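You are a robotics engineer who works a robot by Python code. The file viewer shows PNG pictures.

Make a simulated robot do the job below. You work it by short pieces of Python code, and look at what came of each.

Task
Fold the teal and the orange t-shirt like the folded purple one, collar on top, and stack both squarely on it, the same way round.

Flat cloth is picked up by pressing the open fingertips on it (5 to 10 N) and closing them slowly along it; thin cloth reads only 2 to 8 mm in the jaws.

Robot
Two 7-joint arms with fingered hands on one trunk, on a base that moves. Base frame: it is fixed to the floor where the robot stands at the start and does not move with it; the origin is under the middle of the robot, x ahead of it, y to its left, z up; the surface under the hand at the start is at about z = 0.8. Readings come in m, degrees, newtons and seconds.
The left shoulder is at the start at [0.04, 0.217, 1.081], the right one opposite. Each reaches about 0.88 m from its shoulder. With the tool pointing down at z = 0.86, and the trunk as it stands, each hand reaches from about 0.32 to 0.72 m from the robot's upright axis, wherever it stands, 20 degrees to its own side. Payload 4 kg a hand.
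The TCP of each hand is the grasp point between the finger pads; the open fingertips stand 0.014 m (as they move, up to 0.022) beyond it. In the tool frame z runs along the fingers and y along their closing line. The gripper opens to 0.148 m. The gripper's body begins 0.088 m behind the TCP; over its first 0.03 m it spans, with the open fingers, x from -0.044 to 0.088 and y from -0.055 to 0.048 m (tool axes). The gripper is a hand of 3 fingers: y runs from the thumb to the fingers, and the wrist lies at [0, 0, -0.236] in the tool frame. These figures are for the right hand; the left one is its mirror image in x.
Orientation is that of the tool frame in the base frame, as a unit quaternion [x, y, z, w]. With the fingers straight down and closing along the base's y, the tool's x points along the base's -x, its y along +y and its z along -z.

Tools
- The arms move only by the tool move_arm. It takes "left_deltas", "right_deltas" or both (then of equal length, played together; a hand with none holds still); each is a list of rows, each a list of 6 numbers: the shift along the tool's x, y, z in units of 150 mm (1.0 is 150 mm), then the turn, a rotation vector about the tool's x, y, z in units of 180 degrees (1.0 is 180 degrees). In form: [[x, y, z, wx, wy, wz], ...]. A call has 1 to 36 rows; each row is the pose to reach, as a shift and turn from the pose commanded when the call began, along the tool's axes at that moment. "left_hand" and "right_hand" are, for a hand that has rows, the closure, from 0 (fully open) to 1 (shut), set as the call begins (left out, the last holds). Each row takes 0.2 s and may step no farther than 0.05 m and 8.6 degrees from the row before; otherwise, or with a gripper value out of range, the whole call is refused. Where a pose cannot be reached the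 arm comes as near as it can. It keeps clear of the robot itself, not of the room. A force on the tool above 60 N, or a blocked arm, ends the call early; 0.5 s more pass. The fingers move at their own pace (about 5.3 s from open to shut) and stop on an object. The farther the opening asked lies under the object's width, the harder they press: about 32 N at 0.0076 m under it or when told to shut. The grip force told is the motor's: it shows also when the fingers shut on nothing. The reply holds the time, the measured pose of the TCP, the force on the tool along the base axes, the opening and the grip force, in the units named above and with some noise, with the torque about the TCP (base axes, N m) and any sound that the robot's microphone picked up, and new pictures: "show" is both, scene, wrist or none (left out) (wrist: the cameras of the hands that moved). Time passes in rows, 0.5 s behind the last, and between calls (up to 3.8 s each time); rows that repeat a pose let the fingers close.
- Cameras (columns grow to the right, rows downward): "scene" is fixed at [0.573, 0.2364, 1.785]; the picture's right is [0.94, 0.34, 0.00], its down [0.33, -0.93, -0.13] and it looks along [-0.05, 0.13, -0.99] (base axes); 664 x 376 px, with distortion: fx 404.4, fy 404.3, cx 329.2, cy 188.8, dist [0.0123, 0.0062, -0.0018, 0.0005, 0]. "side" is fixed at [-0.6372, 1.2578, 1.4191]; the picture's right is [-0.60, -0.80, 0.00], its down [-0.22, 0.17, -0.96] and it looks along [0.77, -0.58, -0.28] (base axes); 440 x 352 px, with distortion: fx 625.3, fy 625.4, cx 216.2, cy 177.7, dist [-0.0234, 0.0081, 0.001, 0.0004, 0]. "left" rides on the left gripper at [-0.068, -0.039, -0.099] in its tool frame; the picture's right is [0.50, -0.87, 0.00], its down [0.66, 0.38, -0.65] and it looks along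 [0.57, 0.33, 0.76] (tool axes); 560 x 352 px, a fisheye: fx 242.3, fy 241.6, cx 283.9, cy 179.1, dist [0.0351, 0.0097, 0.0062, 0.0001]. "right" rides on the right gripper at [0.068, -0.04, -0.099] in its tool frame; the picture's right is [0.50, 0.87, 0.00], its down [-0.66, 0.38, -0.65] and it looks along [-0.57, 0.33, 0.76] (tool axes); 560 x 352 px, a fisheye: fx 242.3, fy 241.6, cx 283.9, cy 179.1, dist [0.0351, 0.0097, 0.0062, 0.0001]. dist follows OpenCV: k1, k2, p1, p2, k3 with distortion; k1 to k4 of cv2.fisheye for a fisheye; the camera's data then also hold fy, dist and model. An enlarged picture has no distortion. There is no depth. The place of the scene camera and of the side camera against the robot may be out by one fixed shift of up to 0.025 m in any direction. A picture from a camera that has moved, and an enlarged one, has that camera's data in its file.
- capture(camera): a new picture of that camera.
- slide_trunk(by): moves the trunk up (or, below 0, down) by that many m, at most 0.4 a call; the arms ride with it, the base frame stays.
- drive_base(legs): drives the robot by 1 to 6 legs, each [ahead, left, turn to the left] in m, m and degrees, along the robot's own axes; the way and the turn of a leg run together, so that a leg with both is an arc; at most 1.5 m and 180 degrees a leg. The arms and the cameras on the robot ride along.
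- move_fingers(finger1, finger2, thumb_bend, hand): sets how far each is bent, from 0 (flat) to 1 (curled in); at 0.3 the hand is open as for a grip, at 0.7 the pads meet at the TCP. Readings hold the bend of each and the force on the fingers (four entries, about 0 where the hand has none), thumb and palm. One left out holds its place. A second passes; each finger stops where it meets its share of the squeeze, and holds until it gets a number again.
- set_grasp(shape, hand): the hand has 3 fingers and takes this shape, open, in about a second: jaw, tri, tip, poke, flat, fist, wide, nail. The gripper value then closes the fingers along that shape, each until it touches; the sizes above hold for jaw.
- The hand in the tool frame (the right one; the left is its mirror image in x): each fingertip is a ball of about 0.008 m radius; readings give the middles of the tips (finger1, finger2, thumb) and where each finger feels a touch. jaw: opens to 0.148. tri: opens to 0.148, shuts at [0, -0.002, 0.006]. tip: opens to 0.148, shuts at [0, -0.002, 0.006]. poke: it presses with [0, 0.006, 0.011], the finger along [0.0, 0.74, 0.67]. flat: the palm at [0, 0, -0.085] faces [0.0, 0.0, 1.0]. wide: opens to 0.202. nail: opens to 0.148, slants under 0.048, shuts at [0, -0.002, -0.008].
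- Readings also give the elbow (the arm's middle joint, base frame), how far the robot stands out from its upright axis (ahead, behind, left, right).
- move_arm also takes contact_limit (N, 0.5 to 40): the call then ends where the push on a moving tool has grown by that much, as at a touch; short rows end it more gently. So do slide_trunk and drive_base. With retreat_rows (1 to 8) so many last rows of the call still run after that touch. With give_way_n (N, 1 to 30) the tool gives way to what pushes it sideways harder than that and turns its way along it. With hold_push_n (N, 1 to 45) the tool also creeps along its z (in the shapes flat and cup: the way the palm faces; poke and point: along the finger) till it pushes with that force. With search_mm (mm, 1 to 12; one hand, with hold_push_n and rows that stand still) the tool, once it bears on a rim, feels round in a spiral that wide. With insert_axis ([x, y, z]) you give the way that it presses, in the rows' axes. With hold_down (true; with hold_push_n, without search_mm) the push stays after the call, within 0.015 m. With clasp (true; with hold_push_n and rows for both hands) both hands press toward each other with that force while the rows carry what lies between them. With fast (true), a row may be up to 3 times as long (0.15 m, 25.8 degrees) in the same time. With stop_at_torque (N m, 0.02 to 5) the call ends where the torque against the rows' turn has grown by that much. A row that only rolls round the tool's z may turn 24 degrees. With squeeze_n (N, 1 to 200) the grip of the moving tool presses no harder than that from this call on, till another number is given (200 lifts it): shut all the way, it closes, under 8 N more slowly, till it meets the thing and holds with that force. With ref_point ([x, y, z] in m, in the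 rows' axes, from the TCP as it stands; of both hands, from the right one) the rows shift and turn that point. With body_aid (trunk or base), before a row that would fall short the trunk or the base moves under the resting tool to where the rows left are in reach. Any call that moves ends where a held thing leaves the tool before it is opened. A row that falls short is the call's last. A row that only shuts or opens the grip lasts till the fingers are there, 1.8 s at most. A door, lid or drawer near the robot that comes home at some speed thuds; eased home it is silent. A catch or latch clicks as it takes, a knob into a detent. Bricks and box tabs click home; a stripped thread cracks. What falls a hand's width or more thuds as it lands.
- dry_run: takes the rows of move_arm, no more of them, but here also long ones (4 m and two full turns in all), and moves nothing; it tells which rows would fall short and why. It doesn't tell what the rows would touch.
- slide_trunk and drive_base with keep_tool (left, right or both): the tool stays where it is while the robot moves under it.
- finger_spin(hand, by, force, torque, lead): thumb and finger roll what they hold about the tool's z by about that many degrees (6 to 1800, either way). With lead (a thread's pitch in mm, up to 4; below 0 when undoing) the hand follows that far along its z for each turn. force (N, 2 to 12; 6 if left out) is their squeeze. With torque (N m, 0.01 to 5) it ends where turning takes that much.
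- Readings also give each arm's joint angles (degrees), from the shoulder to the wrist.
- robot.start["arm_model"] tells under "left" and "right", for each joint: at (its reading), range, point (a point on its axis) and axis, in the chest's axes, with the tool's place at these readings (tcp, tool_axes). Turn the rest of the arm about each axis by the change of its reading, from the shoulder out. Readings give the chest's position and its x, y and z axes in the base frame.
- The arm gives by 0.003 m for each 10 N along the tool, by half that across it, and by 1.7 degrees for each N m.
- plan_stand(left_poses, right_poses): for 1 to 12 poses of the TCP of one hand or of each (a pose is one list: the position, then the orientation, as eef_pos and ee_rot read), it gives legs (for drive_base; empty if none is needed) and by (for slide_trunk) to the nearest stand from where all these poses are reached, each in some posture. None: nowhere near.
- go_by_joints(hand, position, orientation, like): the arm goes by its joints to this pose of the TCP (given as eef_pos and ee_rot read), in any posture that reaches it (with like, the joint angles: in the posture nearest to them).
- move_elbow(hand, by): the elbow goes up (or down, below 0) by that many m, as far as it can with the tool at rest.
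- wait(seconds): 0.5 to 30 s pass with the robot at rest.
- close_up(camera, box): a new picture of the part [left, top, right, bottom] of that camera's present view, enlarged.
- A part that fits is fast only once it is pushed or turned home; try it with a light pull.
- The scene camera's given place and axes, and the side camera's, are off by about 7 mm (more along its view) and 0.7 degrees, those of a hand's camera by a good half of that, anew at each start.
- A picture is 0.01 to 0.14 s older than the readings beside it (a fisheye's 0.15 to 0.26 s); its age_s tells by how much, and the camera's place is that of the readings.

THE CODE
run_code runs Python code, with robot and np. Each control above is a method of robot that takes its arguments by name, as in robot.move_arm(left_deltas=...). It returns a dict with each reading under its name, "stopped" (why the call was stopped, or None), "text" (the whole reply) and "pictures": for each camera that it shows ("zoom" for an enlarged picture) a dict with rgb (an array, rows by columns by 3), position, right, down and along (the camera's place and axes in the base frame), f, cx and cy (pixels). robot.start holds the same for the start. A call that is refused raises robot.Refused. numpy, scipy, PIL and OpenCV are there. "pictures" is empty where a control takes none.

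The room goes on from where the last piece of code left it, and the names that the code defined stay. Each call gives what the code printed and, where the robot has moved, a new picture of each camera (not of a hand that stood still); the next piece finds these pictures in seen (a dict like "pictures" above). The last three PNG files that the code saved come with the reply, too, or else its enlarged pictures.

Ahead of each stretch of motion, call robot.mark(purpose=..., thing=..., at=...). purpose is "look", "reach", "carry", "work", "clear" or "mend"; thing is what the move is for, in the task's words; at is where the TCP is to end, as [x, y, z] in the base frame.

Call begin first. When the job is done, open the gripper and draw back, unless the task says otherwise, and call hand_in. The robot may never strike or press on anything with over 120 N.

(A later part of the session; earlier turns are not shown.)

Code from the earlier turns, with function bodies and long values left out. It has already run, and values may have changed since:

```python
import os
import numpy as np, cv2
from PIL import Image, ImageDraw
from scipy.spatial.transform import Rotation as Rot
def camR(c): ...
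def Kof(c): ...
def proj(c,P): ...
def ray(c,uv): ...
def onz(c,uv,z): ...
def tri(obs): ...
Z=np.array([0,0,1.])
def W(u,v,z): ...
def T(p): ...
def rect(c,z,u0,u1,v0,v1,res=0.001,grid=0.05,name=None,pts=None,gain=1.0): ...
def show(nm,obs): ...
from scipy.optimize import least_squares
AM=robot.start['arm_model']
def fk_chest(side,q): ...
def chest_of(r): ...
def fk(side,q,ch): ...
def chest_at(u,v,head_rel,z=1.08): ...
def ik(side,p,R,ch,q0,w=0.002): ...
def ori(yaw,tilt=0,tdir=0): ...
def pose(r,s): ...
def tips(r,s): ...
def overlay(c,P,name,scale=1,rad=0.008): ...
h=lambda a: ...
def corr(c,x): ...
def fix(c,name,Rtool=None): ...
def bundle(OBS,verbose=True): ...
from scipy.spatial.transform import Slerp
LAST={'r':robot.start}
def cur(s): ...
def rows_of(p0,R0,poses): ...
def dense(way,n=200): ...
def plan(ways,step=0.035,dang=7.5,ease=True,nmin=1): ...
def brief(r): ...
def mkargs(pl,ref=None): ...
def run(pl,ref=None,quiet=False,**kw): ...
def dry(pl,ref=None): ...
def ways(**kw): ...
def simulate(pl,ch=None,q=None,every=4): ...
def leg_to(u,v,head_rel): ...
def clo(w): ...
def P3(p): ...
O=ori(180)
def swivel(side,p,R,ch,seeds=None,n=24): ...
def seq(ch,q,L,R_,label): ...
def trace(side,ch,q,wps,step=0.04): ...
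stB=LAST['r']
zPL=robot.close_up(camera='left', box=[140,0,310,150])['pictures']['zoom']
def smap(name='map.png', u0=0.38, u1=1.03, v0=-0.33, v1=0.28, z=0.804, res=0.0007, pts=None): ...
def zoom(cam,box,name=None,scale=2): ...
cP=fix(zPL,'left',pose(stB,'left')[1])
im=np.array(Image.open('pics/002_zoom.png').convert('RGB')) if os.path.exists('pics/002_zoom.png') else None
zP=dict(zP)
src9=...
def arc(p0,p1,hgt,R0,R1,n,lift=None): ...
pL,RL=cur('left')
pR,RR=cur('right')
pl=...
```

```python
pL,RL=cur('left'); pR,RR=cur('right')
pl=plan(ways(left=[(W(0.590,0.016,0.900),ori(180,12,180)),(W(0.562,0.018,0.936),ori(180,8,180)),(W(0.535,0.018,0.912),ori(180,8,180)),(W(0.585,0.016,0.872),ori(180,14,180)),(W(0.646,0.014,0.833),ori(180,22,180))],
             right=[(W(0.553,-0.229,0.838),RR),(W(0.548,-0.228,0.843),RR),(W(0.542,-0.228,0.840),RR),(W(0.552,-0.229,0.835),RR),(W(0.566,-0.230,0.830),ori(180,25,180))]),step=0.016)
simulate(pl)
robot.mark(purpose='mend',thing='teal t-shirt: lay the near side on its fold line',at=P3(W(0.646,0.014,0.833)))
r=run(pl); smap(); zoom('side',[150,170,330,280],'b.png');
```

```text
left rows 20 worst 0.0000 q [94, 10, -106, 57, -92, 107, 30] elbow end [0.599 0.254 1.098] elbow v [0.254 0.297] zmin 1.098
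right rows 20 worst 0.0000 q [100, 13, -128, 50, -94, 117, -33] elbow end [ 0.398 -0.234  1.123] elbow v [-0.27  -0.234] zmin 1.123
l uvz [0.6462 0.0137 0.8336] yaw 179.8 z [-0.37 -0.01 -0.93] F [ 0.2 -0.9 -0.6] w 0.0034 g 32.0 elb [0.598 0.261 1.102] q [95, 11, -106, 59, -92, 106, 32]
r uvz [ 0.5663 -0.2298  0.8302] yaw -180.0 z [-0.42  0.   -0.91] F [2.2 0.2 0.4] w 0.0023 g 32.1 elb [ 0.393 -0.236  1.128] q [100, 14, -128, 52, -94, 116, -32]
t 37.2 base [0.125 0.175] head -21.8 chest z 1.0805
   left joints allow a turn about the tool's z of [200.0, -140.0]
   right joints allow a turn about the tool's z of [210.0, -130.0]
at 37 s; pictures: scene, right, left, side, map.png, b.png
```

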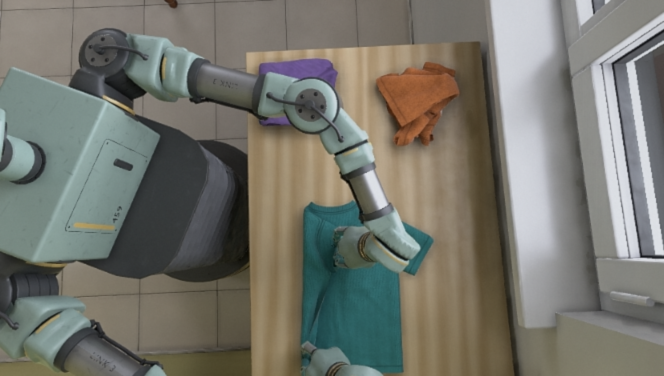

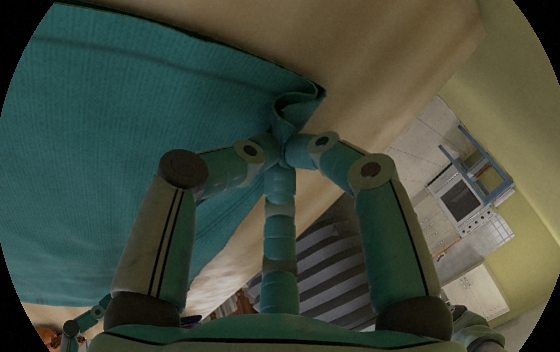

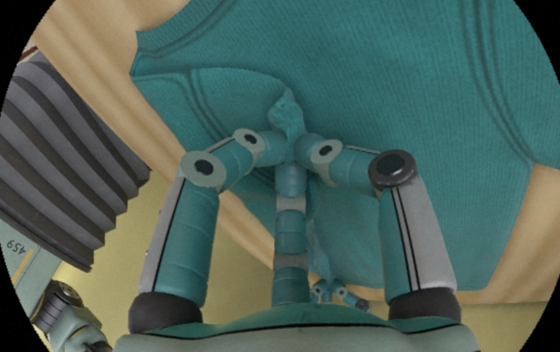

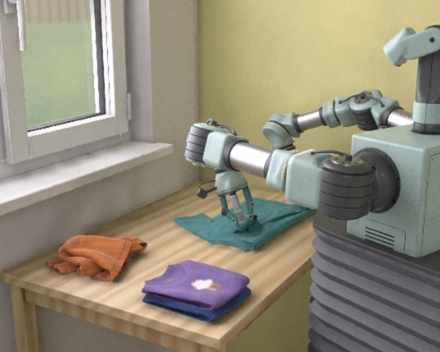

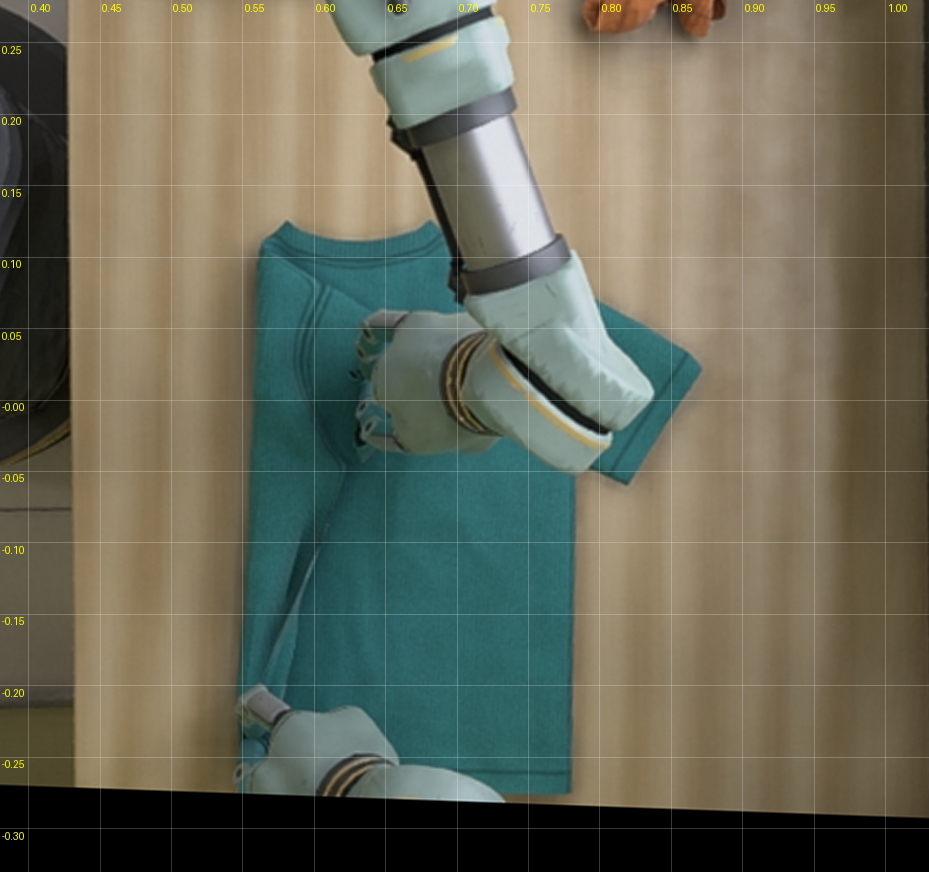

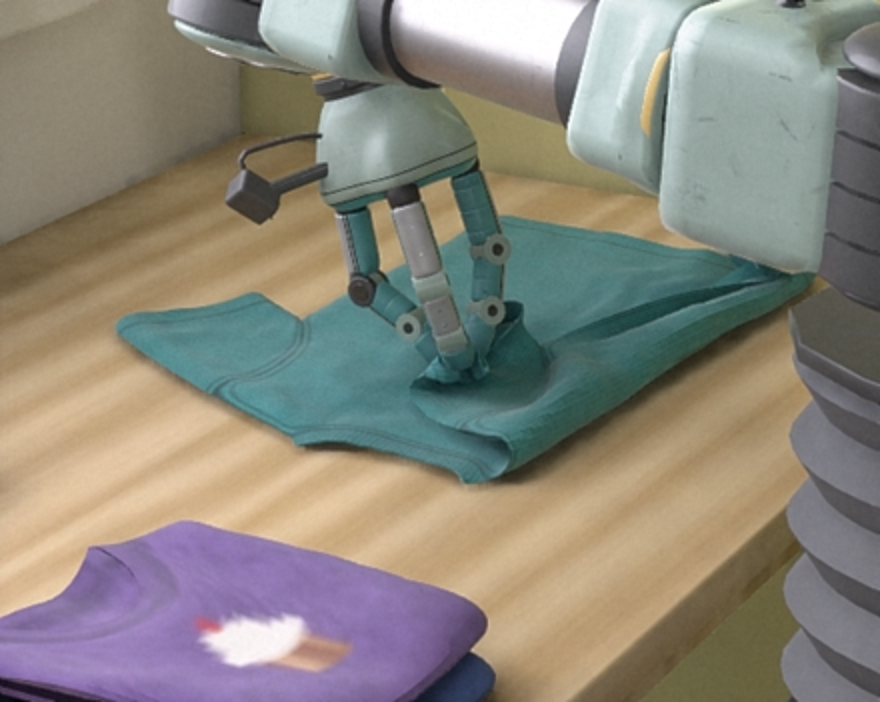

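```python
pL,RL=cur('left'); pR,RR=cur('right')
pl=plan(ways(left=[(W(0.665,0.014,0.836),ori(180,17,180)),(W(0.705,0.014,0.842),ori(180,6,180)),(W(0.725,0.014,0.885),O)],
             right=[(W(0.585,-0.230,0.833),ori(180,20,180)),(W(0.625,-0.230,0.836),ori(180,8,180)),(W(0.645,-0.228,0.880),O)]),step=0.014,dang=4)
pl={s:[cur(s)]*3+pl[s] for s in pl}
simulate(pl)
robot.mark(purpose='clear',thing='teal t-shirt',at=P3(W(0.725,0.014,0.885)))
r=run(pl,left_hand=clo(0.036),right_hand=clo(0.036)); smap(); zoom('side',[150,170,330,280],'b.png');
```

```text
left rows 13 worst 0.0000 q [102, 11, -109, 60, -101, 99, 38] elbow end [0.594 0.259 1.149] elbow v [0.255 0.259] zmin 1.099
right rows 13 worst 0.0000 q [104, 19, -116, 60, -96, 95, -15] elbow end [ 0.371 -0.264  1.155] elbow v [-0.264 -0.234] zmin 1.123
l uvz [0.7251 0.0133 0.8845] yaw -179.8 z [-0.01  0.   -1.  ] F [-0.2  0.3  0.3] w 0.0371 g 0.1 elb [0.592 0.262 1.153] q [103, 11, -109, 61, -101, 99, 38]
r uvz [ 0.6449 -0.2283  0.88  ] yaw 179.9 z [-0. -0. -1.] F [ 0.1 -0.2 -0.3] w 0.0365 g 0.1 elb [ 0.367 -0.265  1.16 ] q [105, 20, -116, 61, -96, 95, -15]
t 41.1 base [0.125 0.175] head -21.8 chest z 1.0805
   left joints allow a turn about the tool's z of [210.0, -140.0]
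   right joints allow a turn about the tool's z of [190.0, -150.0]
at 41 s; pictures: scene, right, left, side, map.png, b.png
```

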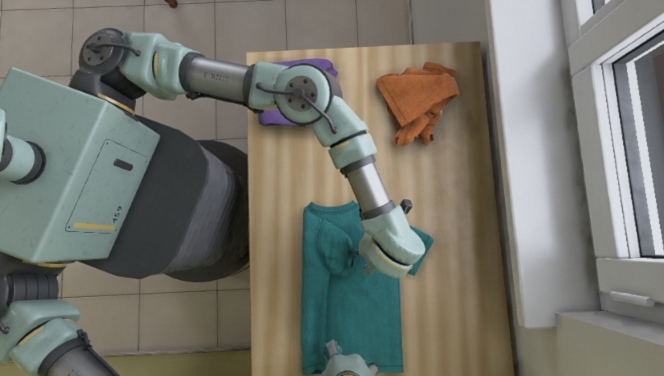

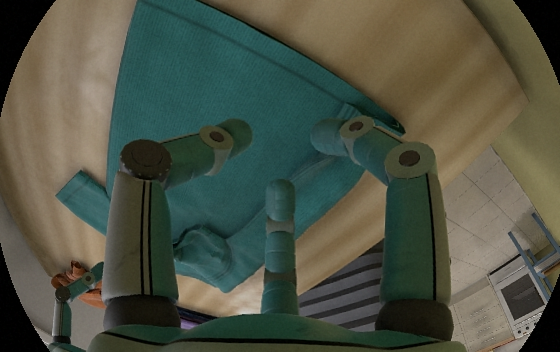

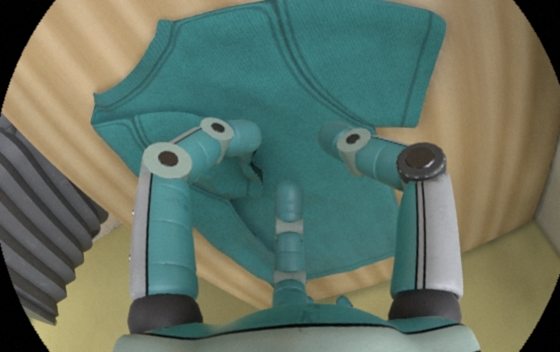

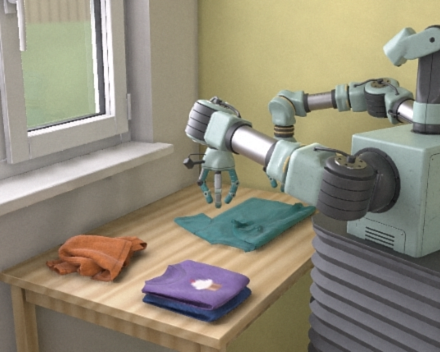

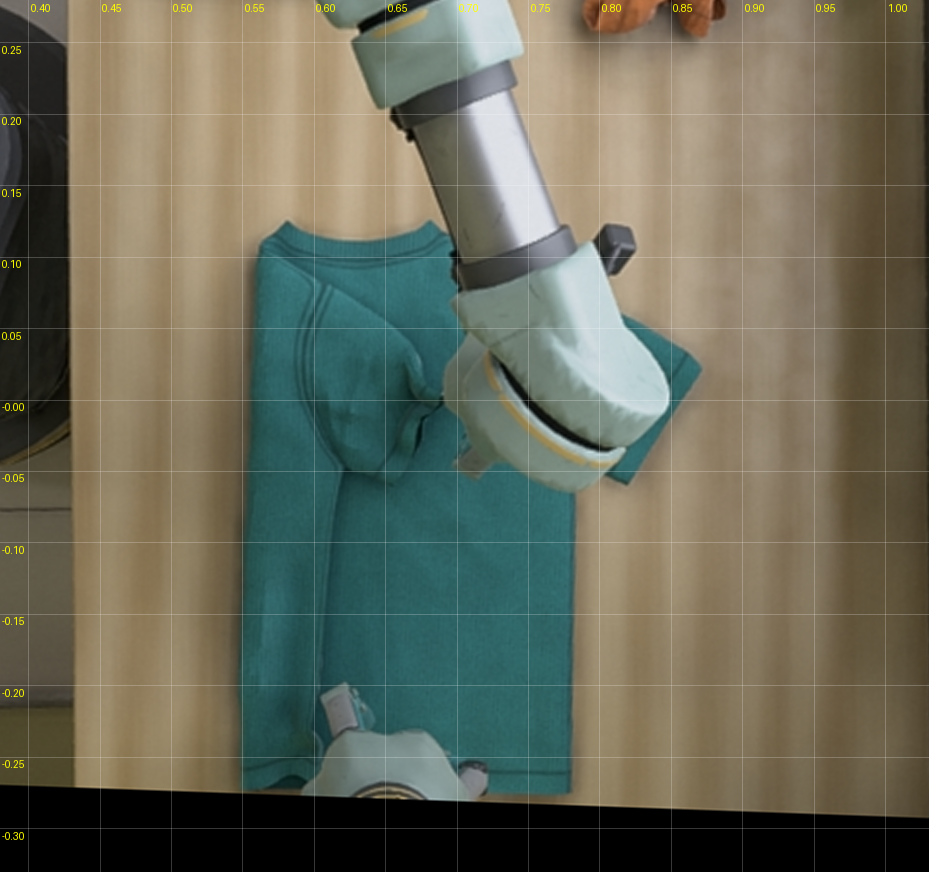

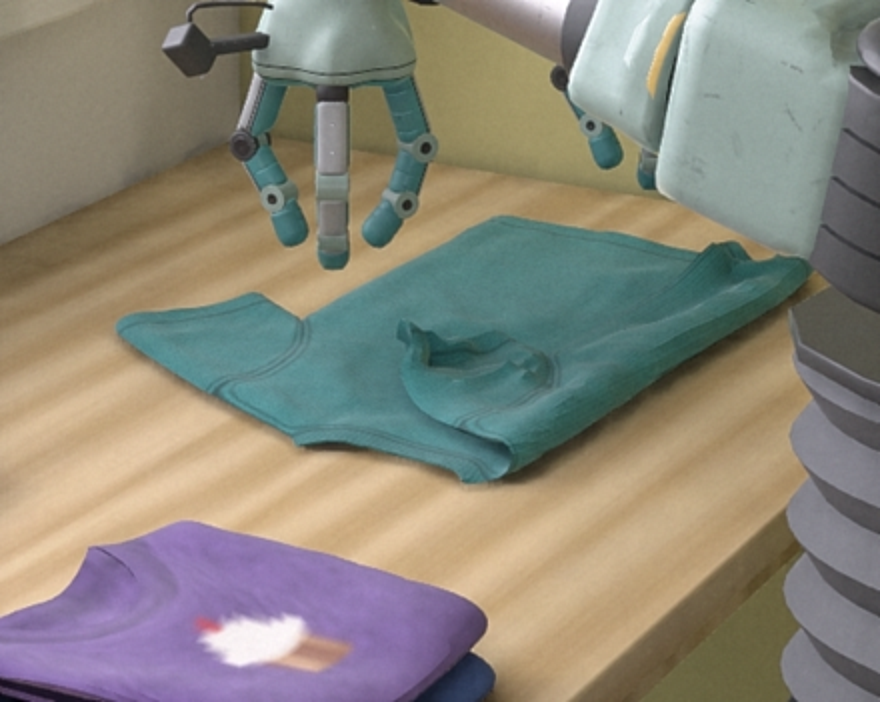

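```python
src10 = r'''
def ik(side,p,R,ch,q0,w=0.002):
    lo,hi=np.array(AM[side]['range']).T; lo=lo.copy(); hi=hi.copy()
    lo[2]=min(-127,q0[2]-1) if q0[2]<-130 else -127
    lo[3]=12
    def f(q):
        pp,RR,_=fk(side,q,ch)
        return np.r_[(pp-p)*10,Rot.from_matrix(RR@R.T).as_rotvec()*2,w*np.radians(q-q0)]
    s=least_squares(f,np.clip(q0,lo+0.6,hi-0.6),bounds=(lo+0.5,hi-0.5),x_scale=30)
    pp,RR,pts=fk(side,s.x,ch)
    return s.x,np.linalg.norm(pp-p),np.degrees(np.linalg.norm(Rot.from_matrix(RR@R.T).as_rotvec())),pts
def trace(side,ch,q,wps,step=0.04):
    pl=plan({side:[fk(side,q,ch)[:2]]+wps},step=step,dang=8.4,ease=False)[side]; ev=[];qs=[];worst=0
    for p,R in pl:
        q,e,ea,pts=ik(side,p,R,ch,q); worst=max(worst,e); ev.append(T(pts[3])); qs.append(q)
    return q,np.array(ev),np.array(qs),worst
def stands(cands,L,R_,q=None,z=1.08):
    q=q or {s:np.array(LAST['r'][s+'_joint angles']) for s in ('left','right')}; res={}
    for st_ in cands:
        ch=chest_at(*st_[:3],z=st_[3] if len(st_)>3 else z); txt=str(st_); res[st_]=dict(q)
        for s,wp in (('left',L),('right',R_)):
            if not wp: continue
            qq,ev,qs,w=trace(s,ch,q[s],wp); res[st_][s]=qq
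            txt+=' | %s elb v %.2f..%.2f zmin %.2f q2 %d..%d q4 %d..%d q6 %d..%d q7 %d..%d err %.3f'%(s[0],ev[:,1].min(),ev[:,1].max(),ev[:,2].min(),qs[:,1].min(),qs[:,1].max(),qs[:,3].min(),qs[:,3].max(),qs[:,5].min(),qs[:,5].max(),qs[:,6].min(),qs[:,6].max(),w)
        print(txt)
    return res
'''
open('/workdir/geo.py','a').write(src10); exec(src10)
Lw=[(W(0.843,0.002,0.816),O),(W(0.72,0.004,0.92),ori(180,5,0)),(W(0.625,0.006,0.84),ori(180,25,0))]
Rw=[(W(0.756,-0.245,0.816),O),(W(0.715,-0.245,0.84),ori(180,10,0)),(W(0.693,-0.245,0.83),ori(180,25,0))]
res=stands([(0.18,0.05,-15),(0.18,0.08,-12),(0.185,0.06,-18),(0.185,0.10,-14),(0.185,0.03,-20)],Lw,Rw)
```

```text
(0.18, 0.05, -15) | l elb v 0.18..0.28 zmin 1.10 q2 8..23 q4 43..126 q6 93..97 q7 18..96 err 0.000 | r elb v -0.44..-0.32 zmin 1.12 q2 14..36 q4 54..105 q6 70..92 q7 -11..41 err 0.000
(0.18, 0.08, -12) | l elb v 0.17..0.28 zmin 1.09 q2 -1..15 q4 29..119 q6 93..98 q7 14..94 err 0.000 | r elb v -0.43..-0.31 zmin 1.12 q2 19..44 q4 56..106 q6 69..92 q7 -12..38 err 0.000
(0.185, 0.06, -18) | l elb v 0.18..0.28 zmin 1.10 q2 11..25 q4 48..127 q6 92..98 q7 23..99 err 0.000 | r elb v -0.43..-0.32 zmin 1.12 q2 12..34 q4 52..103 q6 69..93 q7 -12..39 err 0.000
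(0.185, 0.1, -14) | l elb v 0.18..0.28 zmin 1.09 q2 0..14 q4 32..118 q6 94..98 q7 18..96 err 0.000 | r elb v -0.41..-0.29 zmin 1.12 q2 18..43 q4 54..104 q6 68..92 q7 -13..34 err 0.000
(0.185, 0.03, -20) | l elb v 0.15..0.28 zmin 1.11 q2 13..32 q4 58..133 q6 91..100 q7 26..99 err 0.000 | r elb v -0.44..-0.33 zmin 1.11 q2 7..28 q4 50..102 q6 70..93 q7 -11..42 err 0.000
at 41 s; pictures: none, as the robot has not moved
```

```python
Lw=[(W(0.843,0.002,0.86),O),(W(0.843,0.002,0.816),O),(W(0.815,0.002,0.865),O)]
Rw=[(W(0.756,-0.245,0.86),O),(W(0.756,-0.245,0.816),O),(W(0.756,-0.245,0.835),O)]
c=[(0.185,0.095,-16),(0.185,0.09,-19),(0.19,0.10,-18),(0.19,0.08,-22),(0.19,0.11,-20)]
res=stands(c,Lw,Rw)
ch=chest_at(0.185,0.095,-18); print([np.round(T(fk(s,np.array(LAST['r'][s+'_joint angles']),ch)[0]),3) for s in ('left','right')])
```

```text
(0.185, 0.095, -16) | l elb v 0.18..0.21 zmin 1.09 q2 2..7 q4 32..49 q6 96..101 q7 13..26 err 0.000 | r elb v -0.29..-0.29 zmin 1.12 q2 15..15 q4 50..50 q6 92..95 q7 -14..-12 err 0.000
(0.185, 0.09, -19) | l elb v 0.20..0.22 zmin 1.11 q2 9..13 q4 43..56 q6 95..99 q7 21..30 err 0.000 | r elb v -0.30..-0.28 zmin 1.11 q2 9..14 q4 44..53 q6 93..96 q7 -17..-15 err 0.000
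(0.19, 0.1, -18) | l elb v 0.19..0.22 zmin 1.10 q2 6..11 q4 40..54 q6 95..99 q7 18..28 err 0.000 | r elb v -0.29..-0.28 zmin 1.12 q2 12..13 q4 48..50 q6 92..96 q7 -16..-14 err 0.000
(0.19, 0.08, -22) | l elb v 0.19..0.23 zmin 1.11 q2 13..21 q4 54..65 q6 93..98 q7 26..34 err 0.000 | r elb v -0.33..-0.27 zmin 1.11 q2 4..15 q4 41..55 q6 94..97 q7 -18..-14 err 0.000
(0.19, 0.11, -20) | l elb v 0.20..0.23 zmin 1.10 q2 8..12 q4 42..56 q6 95..99 q7 21..30 err 0.000 | r elb v -0.29..-0.26 zmin 1.11 q2 9..14 q4 42..51 q6 93..96 q7 -20..-17 err 0.000
[array([ 0.784, -0.021,  0.891]), array([ 0.72 , -0.268,  0.886])]
at 41 s; pictures: none, as the robot has not moved
```

```python
src11 = r'''
def base_now():
    x,y,hd=LAST['r']['robot x, y, heading']; t=T(np.array([x,y,0.])); return t[0],t[1],hd-22
def pre(p,R,stand):
    """pose now that becomes (p,R) after driving to stand"""
    u,v,h=base_now(); D=Rot.from_euler('z',h-stand[2],degrees=True).as_matrix()
    return W(u,v,0)+D@(p-W(stand[0],stand[1],0)), D@R
def drive(stand,**kw):
    r=robot.drive_base(legs=[leg_to(*stand)],**kw); LAST['r']=r; brief(r); return r
'''
open('/workdir/geo.py','a').write(src11); exec(src11)
S1=(0.186,0.10,-19)
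tL=(W(0.838,0.002,0.87),O); tR=(W(0.752,-0.243,0.865),O)
pl=plan(ways(left=[pre(*tL,S1)],right=[pre(*tR,S1)]),step=0.03)
print([T(pl[s][-1][0]) for s in pl]); simulate(pl); dry(pl)
robot.mark(purpose='reach',thing='teal t-shirt, far sleeve and hem corner',at=P3(tR[0]))
r=run(pl,left_hand=clo(0.032),right_hand=clo(0.032))
r=drive(S1)
```

```text
[array([0.77182991, 0.04555687, 0.87      ]), array([ 0.67396439, -0.19494955,  0.865     ])]
left rows 2 worst 0.0000 q [100, 11, -111, 50, -100, 99, 24] elbow end [0.598 0.263 1.134] elbow v [0.261 0.263] zmin 1.134
right rows 2 worst 0.0000 q [101, 12, -115, 51, -96, 95, -13] elbow end [ 0.399 -0.228  1.139] elbow v [-0.247 -0.228] zmin 1.139
every row is in reach
left fingertips at the last pose, as now bent (base frame): [[0.678, 0.349, 0.864], [0.693, 0.305, 0.864], [0.723, 0.34, 0.864]]
right fingertips at the last pose, as now bent (base frame): [[0.694, 0.046, 0.859], [0.678, 0.089, 0.859], [0.723, 0.08, 0.859]]
l uvz [0.7715 0.0452 0.8704] yaw 177.0 z [ 0.  0. -1.] F [-0.4  0.5  0. ] w 0.0322 g 0.0 elb [0.596 0.268 1.138] q [101, 12, -111, 52, -100, 98, 25]
r uvz [ 0.6736 -0.1949  0.865 ] yaw 177.4 z [ 0. -0. -1.] F [0.1 0.4 0. ] w 0.0322 g 0.1 elb [ 0.393 -0.231  1.144] q [102, 13, -115, 54, -96, 95, -12]
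t 42.9 base [0.125 0.175] head -21.8 chest z 1.0805
   left joints allow a turn about the tool's z of [190.0, -150.0]
   right joints allow a turn about the tool's z of [190.0, -150.0]
l uvz [0.8348 0.002  0.8702] yaw 179.8 z [ 0.  0. -1.] F [0.  0.3 0.2] w 0.0322 g 0.0 elb [0.649 0.216 1.138] q [101, 12, -111, 52, -100, 98, 26]
r uvz [ 0.7486 -0.2432  0.865 ] yaw -179.8 z [ 0.  0. -1.] F [-0.2  0.5 -0.2] w 0.0322 g 0.1 elb [ 0.47  -0.292  1.144] q [102, 13, -115, 54, -96, 95, -12]
t 45.1 base [0.188 0.095] head -19.0 chest z 1.0805
at 45 s; pictures: scene, right, left, side
```

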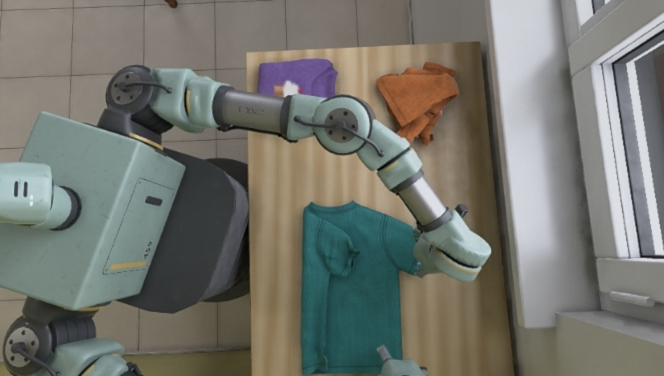

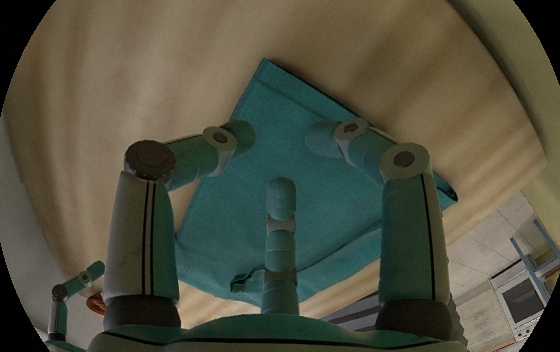

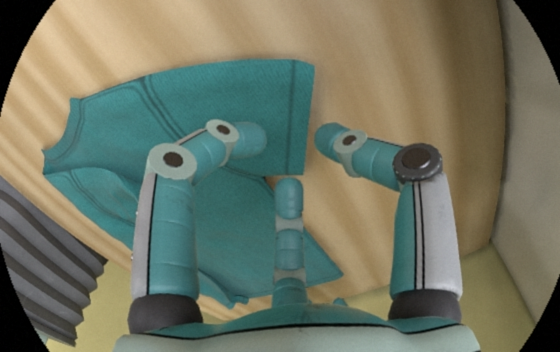

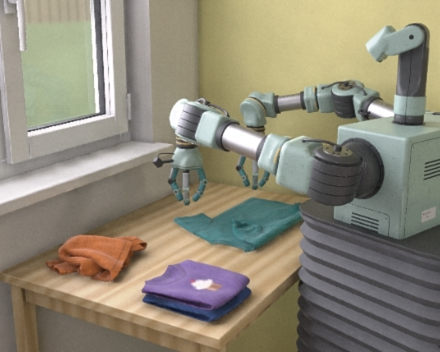

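```python
def hc(s): return fix(seen[s],s,cur(s)[1])
H=T(onz(hc('right'),(264,58),0.803)); A_=T(onz(hc('left'),(314,65),0.803)); B_=T(onz(hc('left'),(305,174),0.803))
print(H,A_,B_)
src12 = r'''
Z6=[0,0,0,0,0,0]
def press(sides,n=6,f=7):
    r=robot.move_arm(**{s+'_deltas':[Z6]*n for s in sides},hold_push_n=f); LAST['r']=r; return r
def shut(sides,n=4,f=7,**kw):
    r=robot.move_arm(**{s+'_deltas':[Z6]*n for s in sides},**{s+'_hand':1.0 for s in sides},hold_push_n=f,**kw); LAST['r']=r; brief(r); return r
def hc(s): return fix(seen[s],s,cur(s)[1])
'''
open('/workdir/geo.py','a').write(src12); exec(src12)
gR=W(H[0]-0.020,H[1]+0.028,0.823); gL=W(A_[0]-0.029,A_[1]-0.019,0.824); print(T(gR),T(gL))
pl=plan(ways(left=[(gL,O)],right=[(gR,O)]),step=0.02); simulate(pl)
robot.mark(purpose='reach',thing='teal t-shirt, far sleeve and hem corner',at=P3(gR))
r=run(pl,quiet=True); r=press(['left','right']); brief(r)
```

```text
[ 0.78031378 -0.27179372  0.803     ] [0.87195158 0.02474592 0.803     ] [ 0.82202703 -0.05768557  0.803     ]
[ 0.76031378 -0.24379372  0.823     ] [0.84295158 0.00574592 0.824     ]
left rows 4 worst 0.0000 q [95, 11, -111, 47, -101, 95, 24] elbow end [0.654 0.207 1.103] elbow v [0.207 0.211] zmin 1.103
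right rows 4 worst 0.0000 q [96, 10, -115, 45, -96, 93, -15] elbow end [ 0.487 -0.275  1.107] elbow v [-0.288 -0.275] zmin 1.107
l uvz [0.8423 0.0061 0.8164] yaw 179.8 z [ 0.  0. -1.] F [0.5 0.4 7.2] w 0.0322 g 0.1 elb [0.653 0.211 1.102] q [95, 11, -111, 48, -101, 94, 26]
r uvz [ 0.7605 -0.2434  0.8162] yaw -179.8 z [ 0. -0. -1.] F [-0.1  0.8  7.8] w 0.0321 g 0.1 elb [ 0.483 -0.276  1.106] q [96, 10, -115, 46, -96, 92, -14]
t 48.2 base [0.188 0.095] head -19.0 chest z 1.0806
   left_mean force [-0.19, 0.39, 4.03]
   right_mean force [-0.23, 0.51, 4.14]
   left joints allow a turn about the tool's z of [190.0, -150.0]
   right joints allow a turn about the tool's z of [190.0, -150.0]
at 48 s; pictures: scene, right, left, side
```

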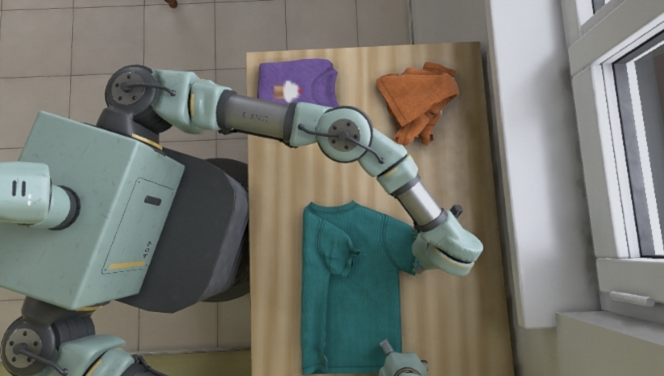

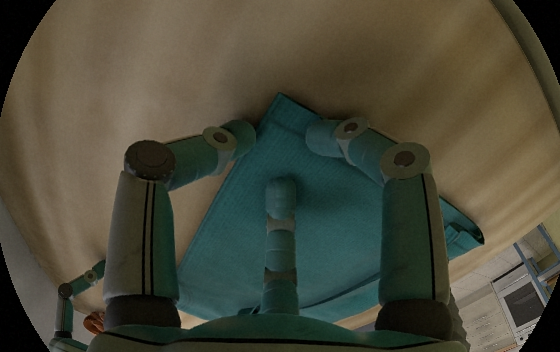

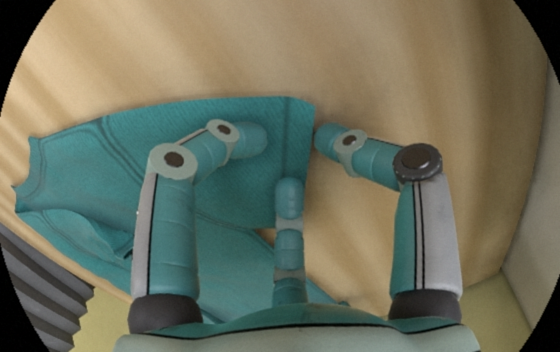

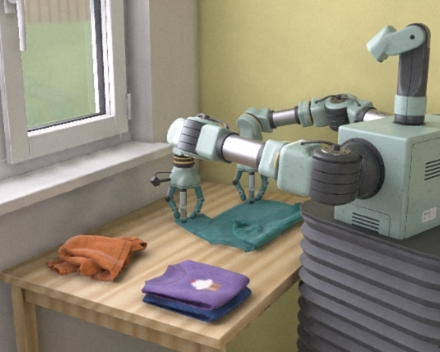

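```python
robot.mark(purpose='work',thing='teal t-shirt: pinch far sleeve and hem corner',at=P3(cur('right')[0]))
r=shut(['left','right'],n=3)
zoom('right',[210,70,350,210],'a.png',1); zoom('left',[220,70,360,210],'b.png',1); smap();
```

```text
l uvz [0.8426 0.0058 0.8162] yaw 179.8 z [ 0.01  0.   -1.  ] F [0.7 0.1 6. ] w 0.0003 g 32.6 elb [0.653 0.211 1.102] q [95, 11, -111, 49, -101, 94, 26]
r uvz [ 0.7609 -0.2438  0.8164] yaw -179.8 z [ 0.01 -0.   -1.  ] F [-1.5  0.8  6.9] w 0.0 g 31.7 elb [ 0.482 -0.277  1.107] q [96, 10, -115, 46, -96, 92, -14]
t 51.0 base [0.188 0.095] head -19.0 chest z 1.0806
   left_mean force [0.27, 0.27, 5.99]
   right_mean force [-0.92, -0.06, 5.86]
   left joints allow a turn about the tool's z of [190.0, -150.0]
   right joints allow a turn about the tool's z of [190.0, -150.0]
at 52 s; pictures: scene, right, left, side, a.png, b.png, map.png
```

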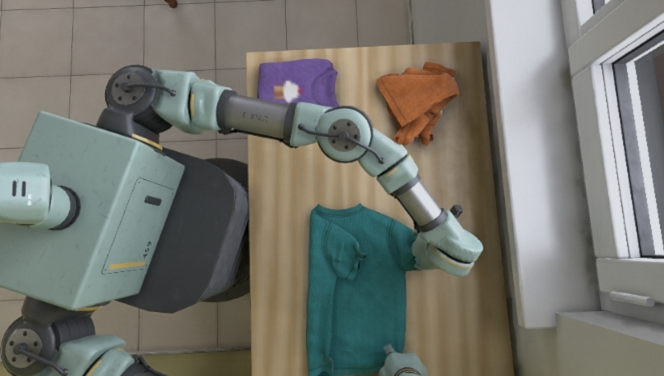

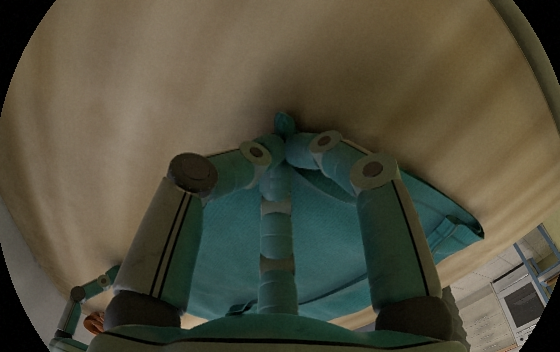

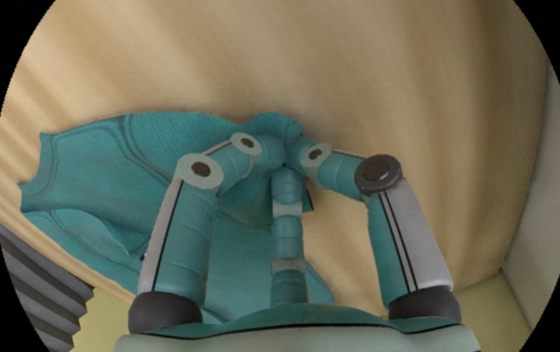

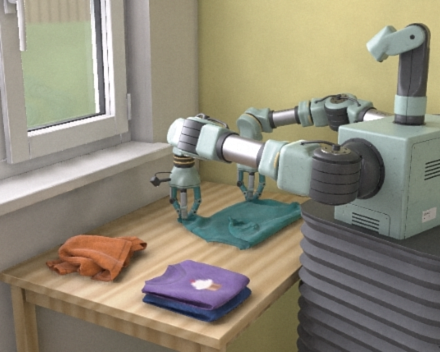

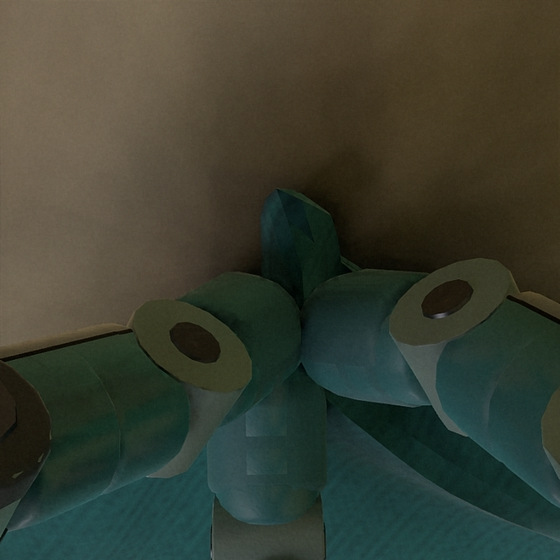

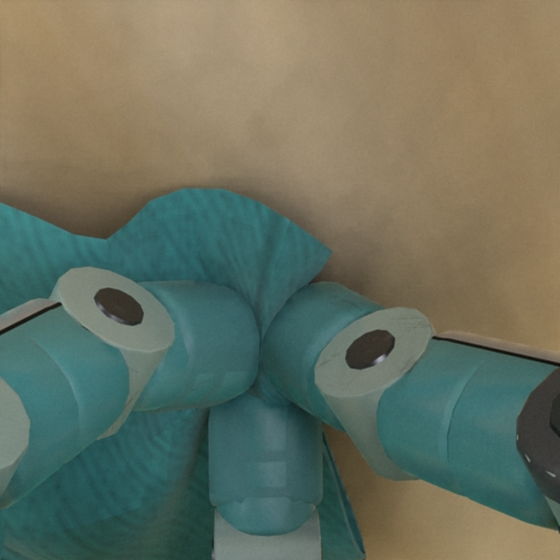

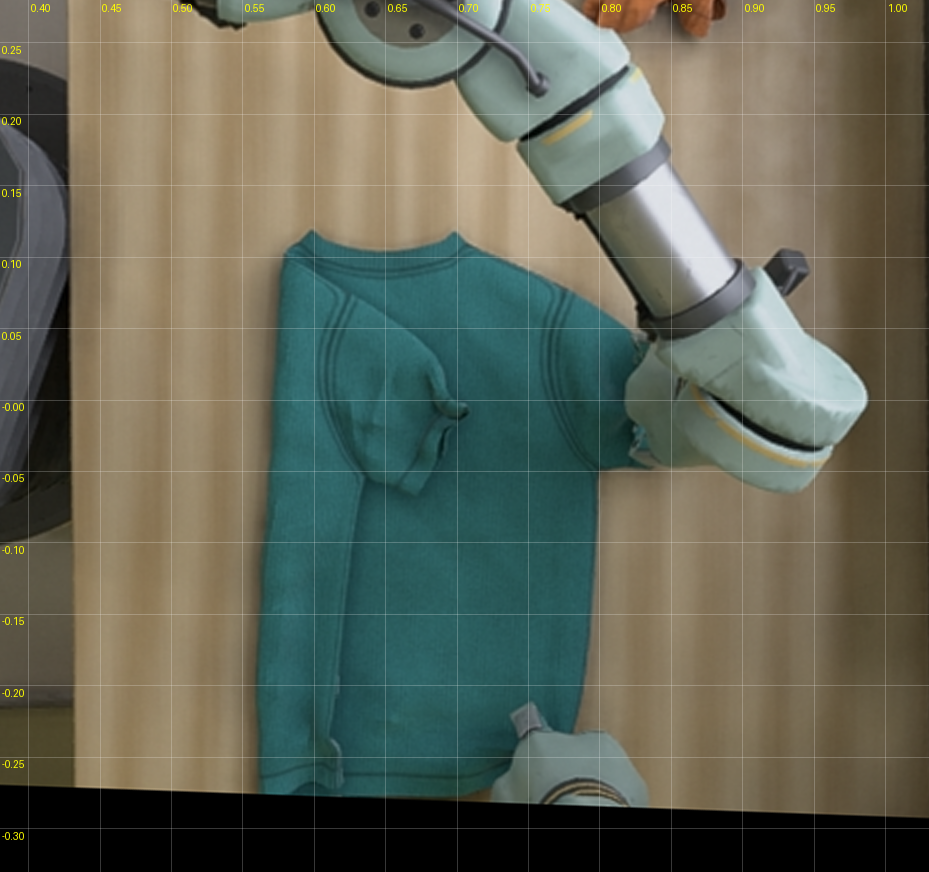

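```python
pl=plan(ways(left=[(W(0.835,0.006,0.830),O),(W(0.787,0.006,0.880),O)],right=[(W(0.759,-0.2435,0.826),O),(W(0.752,-0.243,0.840),O)]),step=0.014)
simulate(pl)
robot.mark(purpose='work',thing='teal t-shirt: fold the far side in',at=P3(W(0.654,0.006,0.845)))
r=run(pl); smap(); zoom('side',[150,170,330,280],'b.png');
```

```text
left rows 8 worst 0.0000 q [103, 17, -109, 69, -102, 97, 38] elbow end [0.653 0.248 1.152] elbow v [0.208 0.248] zmin 1.102
right rows 8 worst 0.0000 q [98, 11, -115, 49, -96, 93, -14] elbow end [ 0.479 -0.284  1.121] elbow v [-0.284 -0.273] zmin 1.105
l uvz [0.7872 0.0064 0.8771] yaw -179.7 z [-0.  0. -1.] F [0.4 0.  0.1] w 0.0003 g 31.9 elb [0.652 0.252 1.154] q [103, 18, -109, 70, -102, 96, 39]
r uvz [ 0.7517 -0.2432  0.8362] yaw 179.8 z [-0.01 -0.   -1.  ] F [-0.4  0.4  0. ] w 0.0 g 32.1 elb [ 0.476 -0.287  1.124] q [99, 12, -115, 51, -96, 93, -12]
t 54.1 base [0.188 0.095] head -19.0 chest z 1.0805
   left joints allow a turn about the tool's z of [210.0, -140.0]
   right joints allow a turn about the tool's z of [190.0, -150.0]
at 54 s; pictures: scene, right, left, side, map.png, b.png
```

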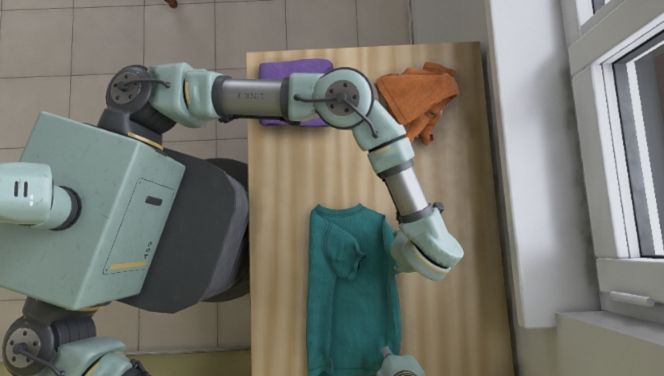

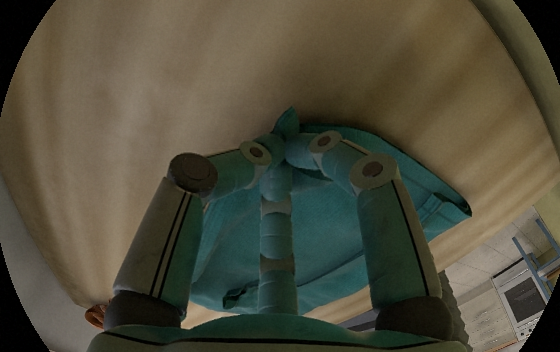

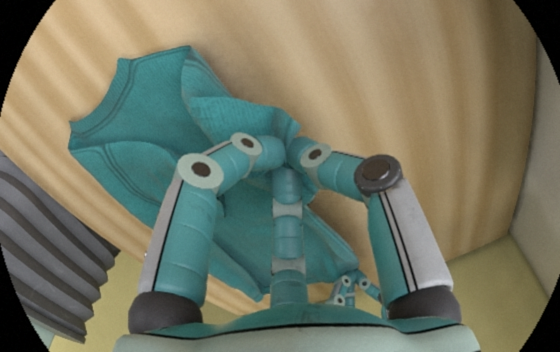

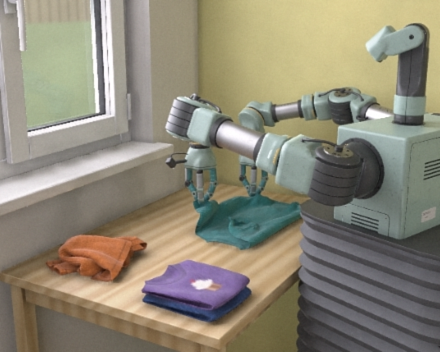

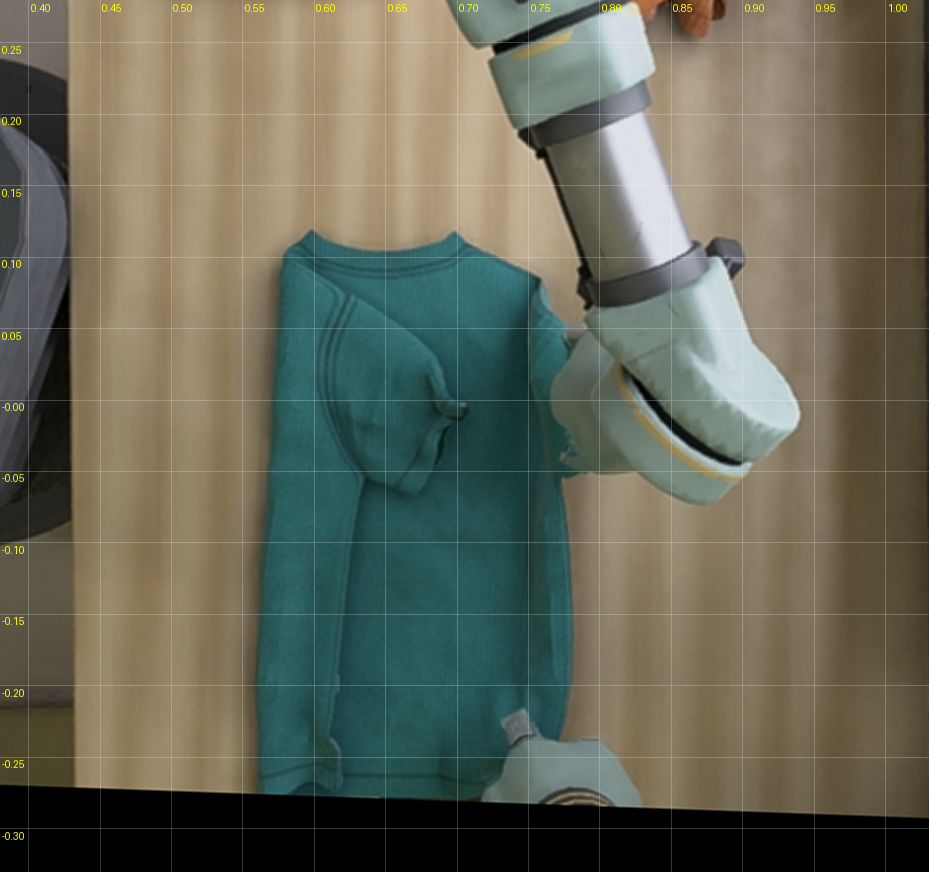

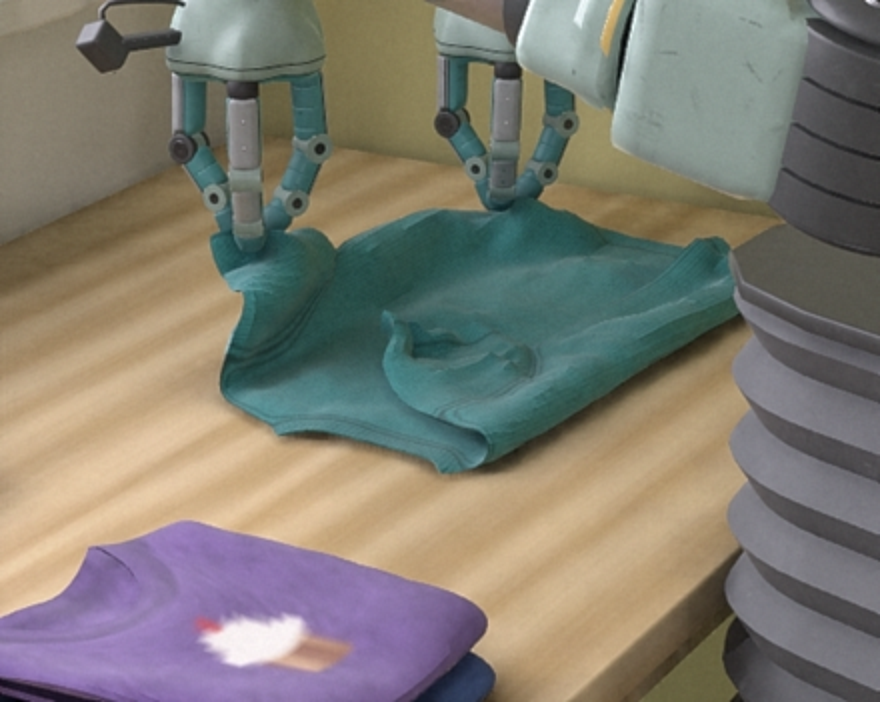

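```python
u,v,hd=base_now()
r=drive((u-0.046,v,hd))
pR,RR=cur('right'); tR=T(pR)
pl=plan(ways(left=[(W(0.730,0.006,0.903),ori(180,20,0)),(W(0.657,0.008,0.846),ori(180,38,0))],
             right=[(W(0.707,tR[1],0.836),ori(180,2,0)),(W(0.705,tR[1],0.829),ori(180,4,0))]),step=0.014,dang=4)
simulate(pl); dry(pl)
```

```text
l uvz [0.7416 0.0064 0.8767] yaw -179.7 z [-0.01  0.   -1.  ] F [-0.2  0.6 -0.1] w 0.0003 g 32.1 elb [0.606 0.252 1.154] q [103, 18, -109, 70, -102, 96, 39]
r uvz [ 0.7058 -0.2428  0.8356] yaw 179.8 z [-0.01 -0.   -1.  ] F [-0.9  0.8  0. ] w 0.0 g 32.2 elb [ 0.429 -0.288  1.124] q [99, 12, -115, 52, -96, 93, -12]
t 56.1 base [0.139 0.098] head -19.3 chest z 1.0805
left rows 14 worst 0.0000 q [107, 14, -120, 119, -151, 99, 100] elbow end [0.603 0.233 1.17 ] elbow v [0.233 0.275] zmin 1.156
right rows 14 worst 0.0000 q [98, 16, -114, 58, -98, 86, -5] elbow end [ 0.423 -0.308  1.12 ] elbow v [-0.308 -0.286] zmin 1.120
every row is in reach
left fingertips at the last pose, as now bent (base frame): [[0.601, 0.26, 0.838], [0.608, 0.245, 0.838], [0.614, 0.256, 0.845]]
right fingertips at the last pose, as now bent (base frame): [[0.742, 0.029, 0.823], [0.742, 0.045, 0.825], [0.75, 0.041, 0.823]]
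at 56 s; pictures: scene, right, left, side
```

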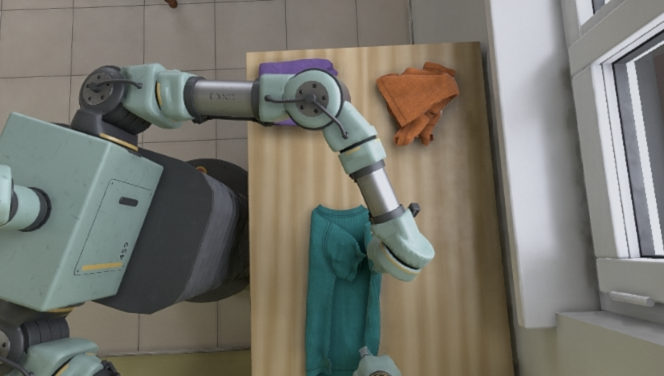

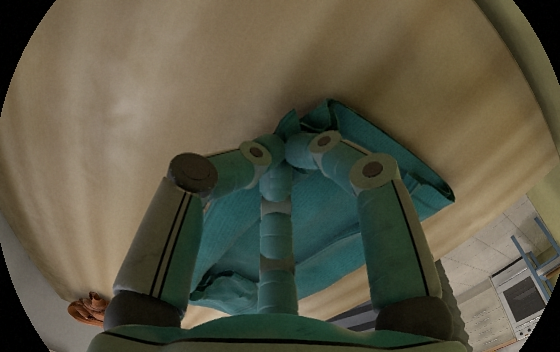

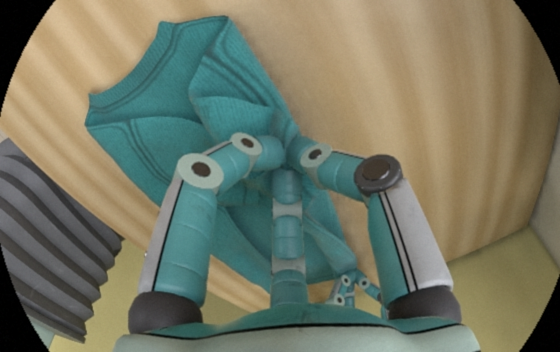

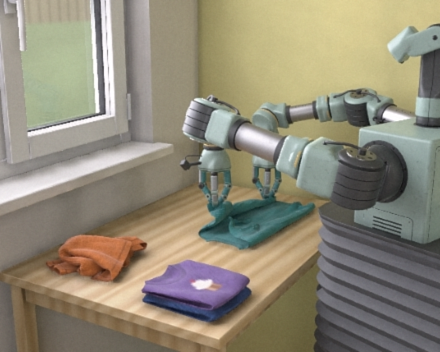

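```python
zoom('right',[230,60,470,220],'a.png',1); smap(); zoom('side',[180,170,330,270],'b.png');
```

```text
at 56 s; pictures: a.png, map.png, b.png
```

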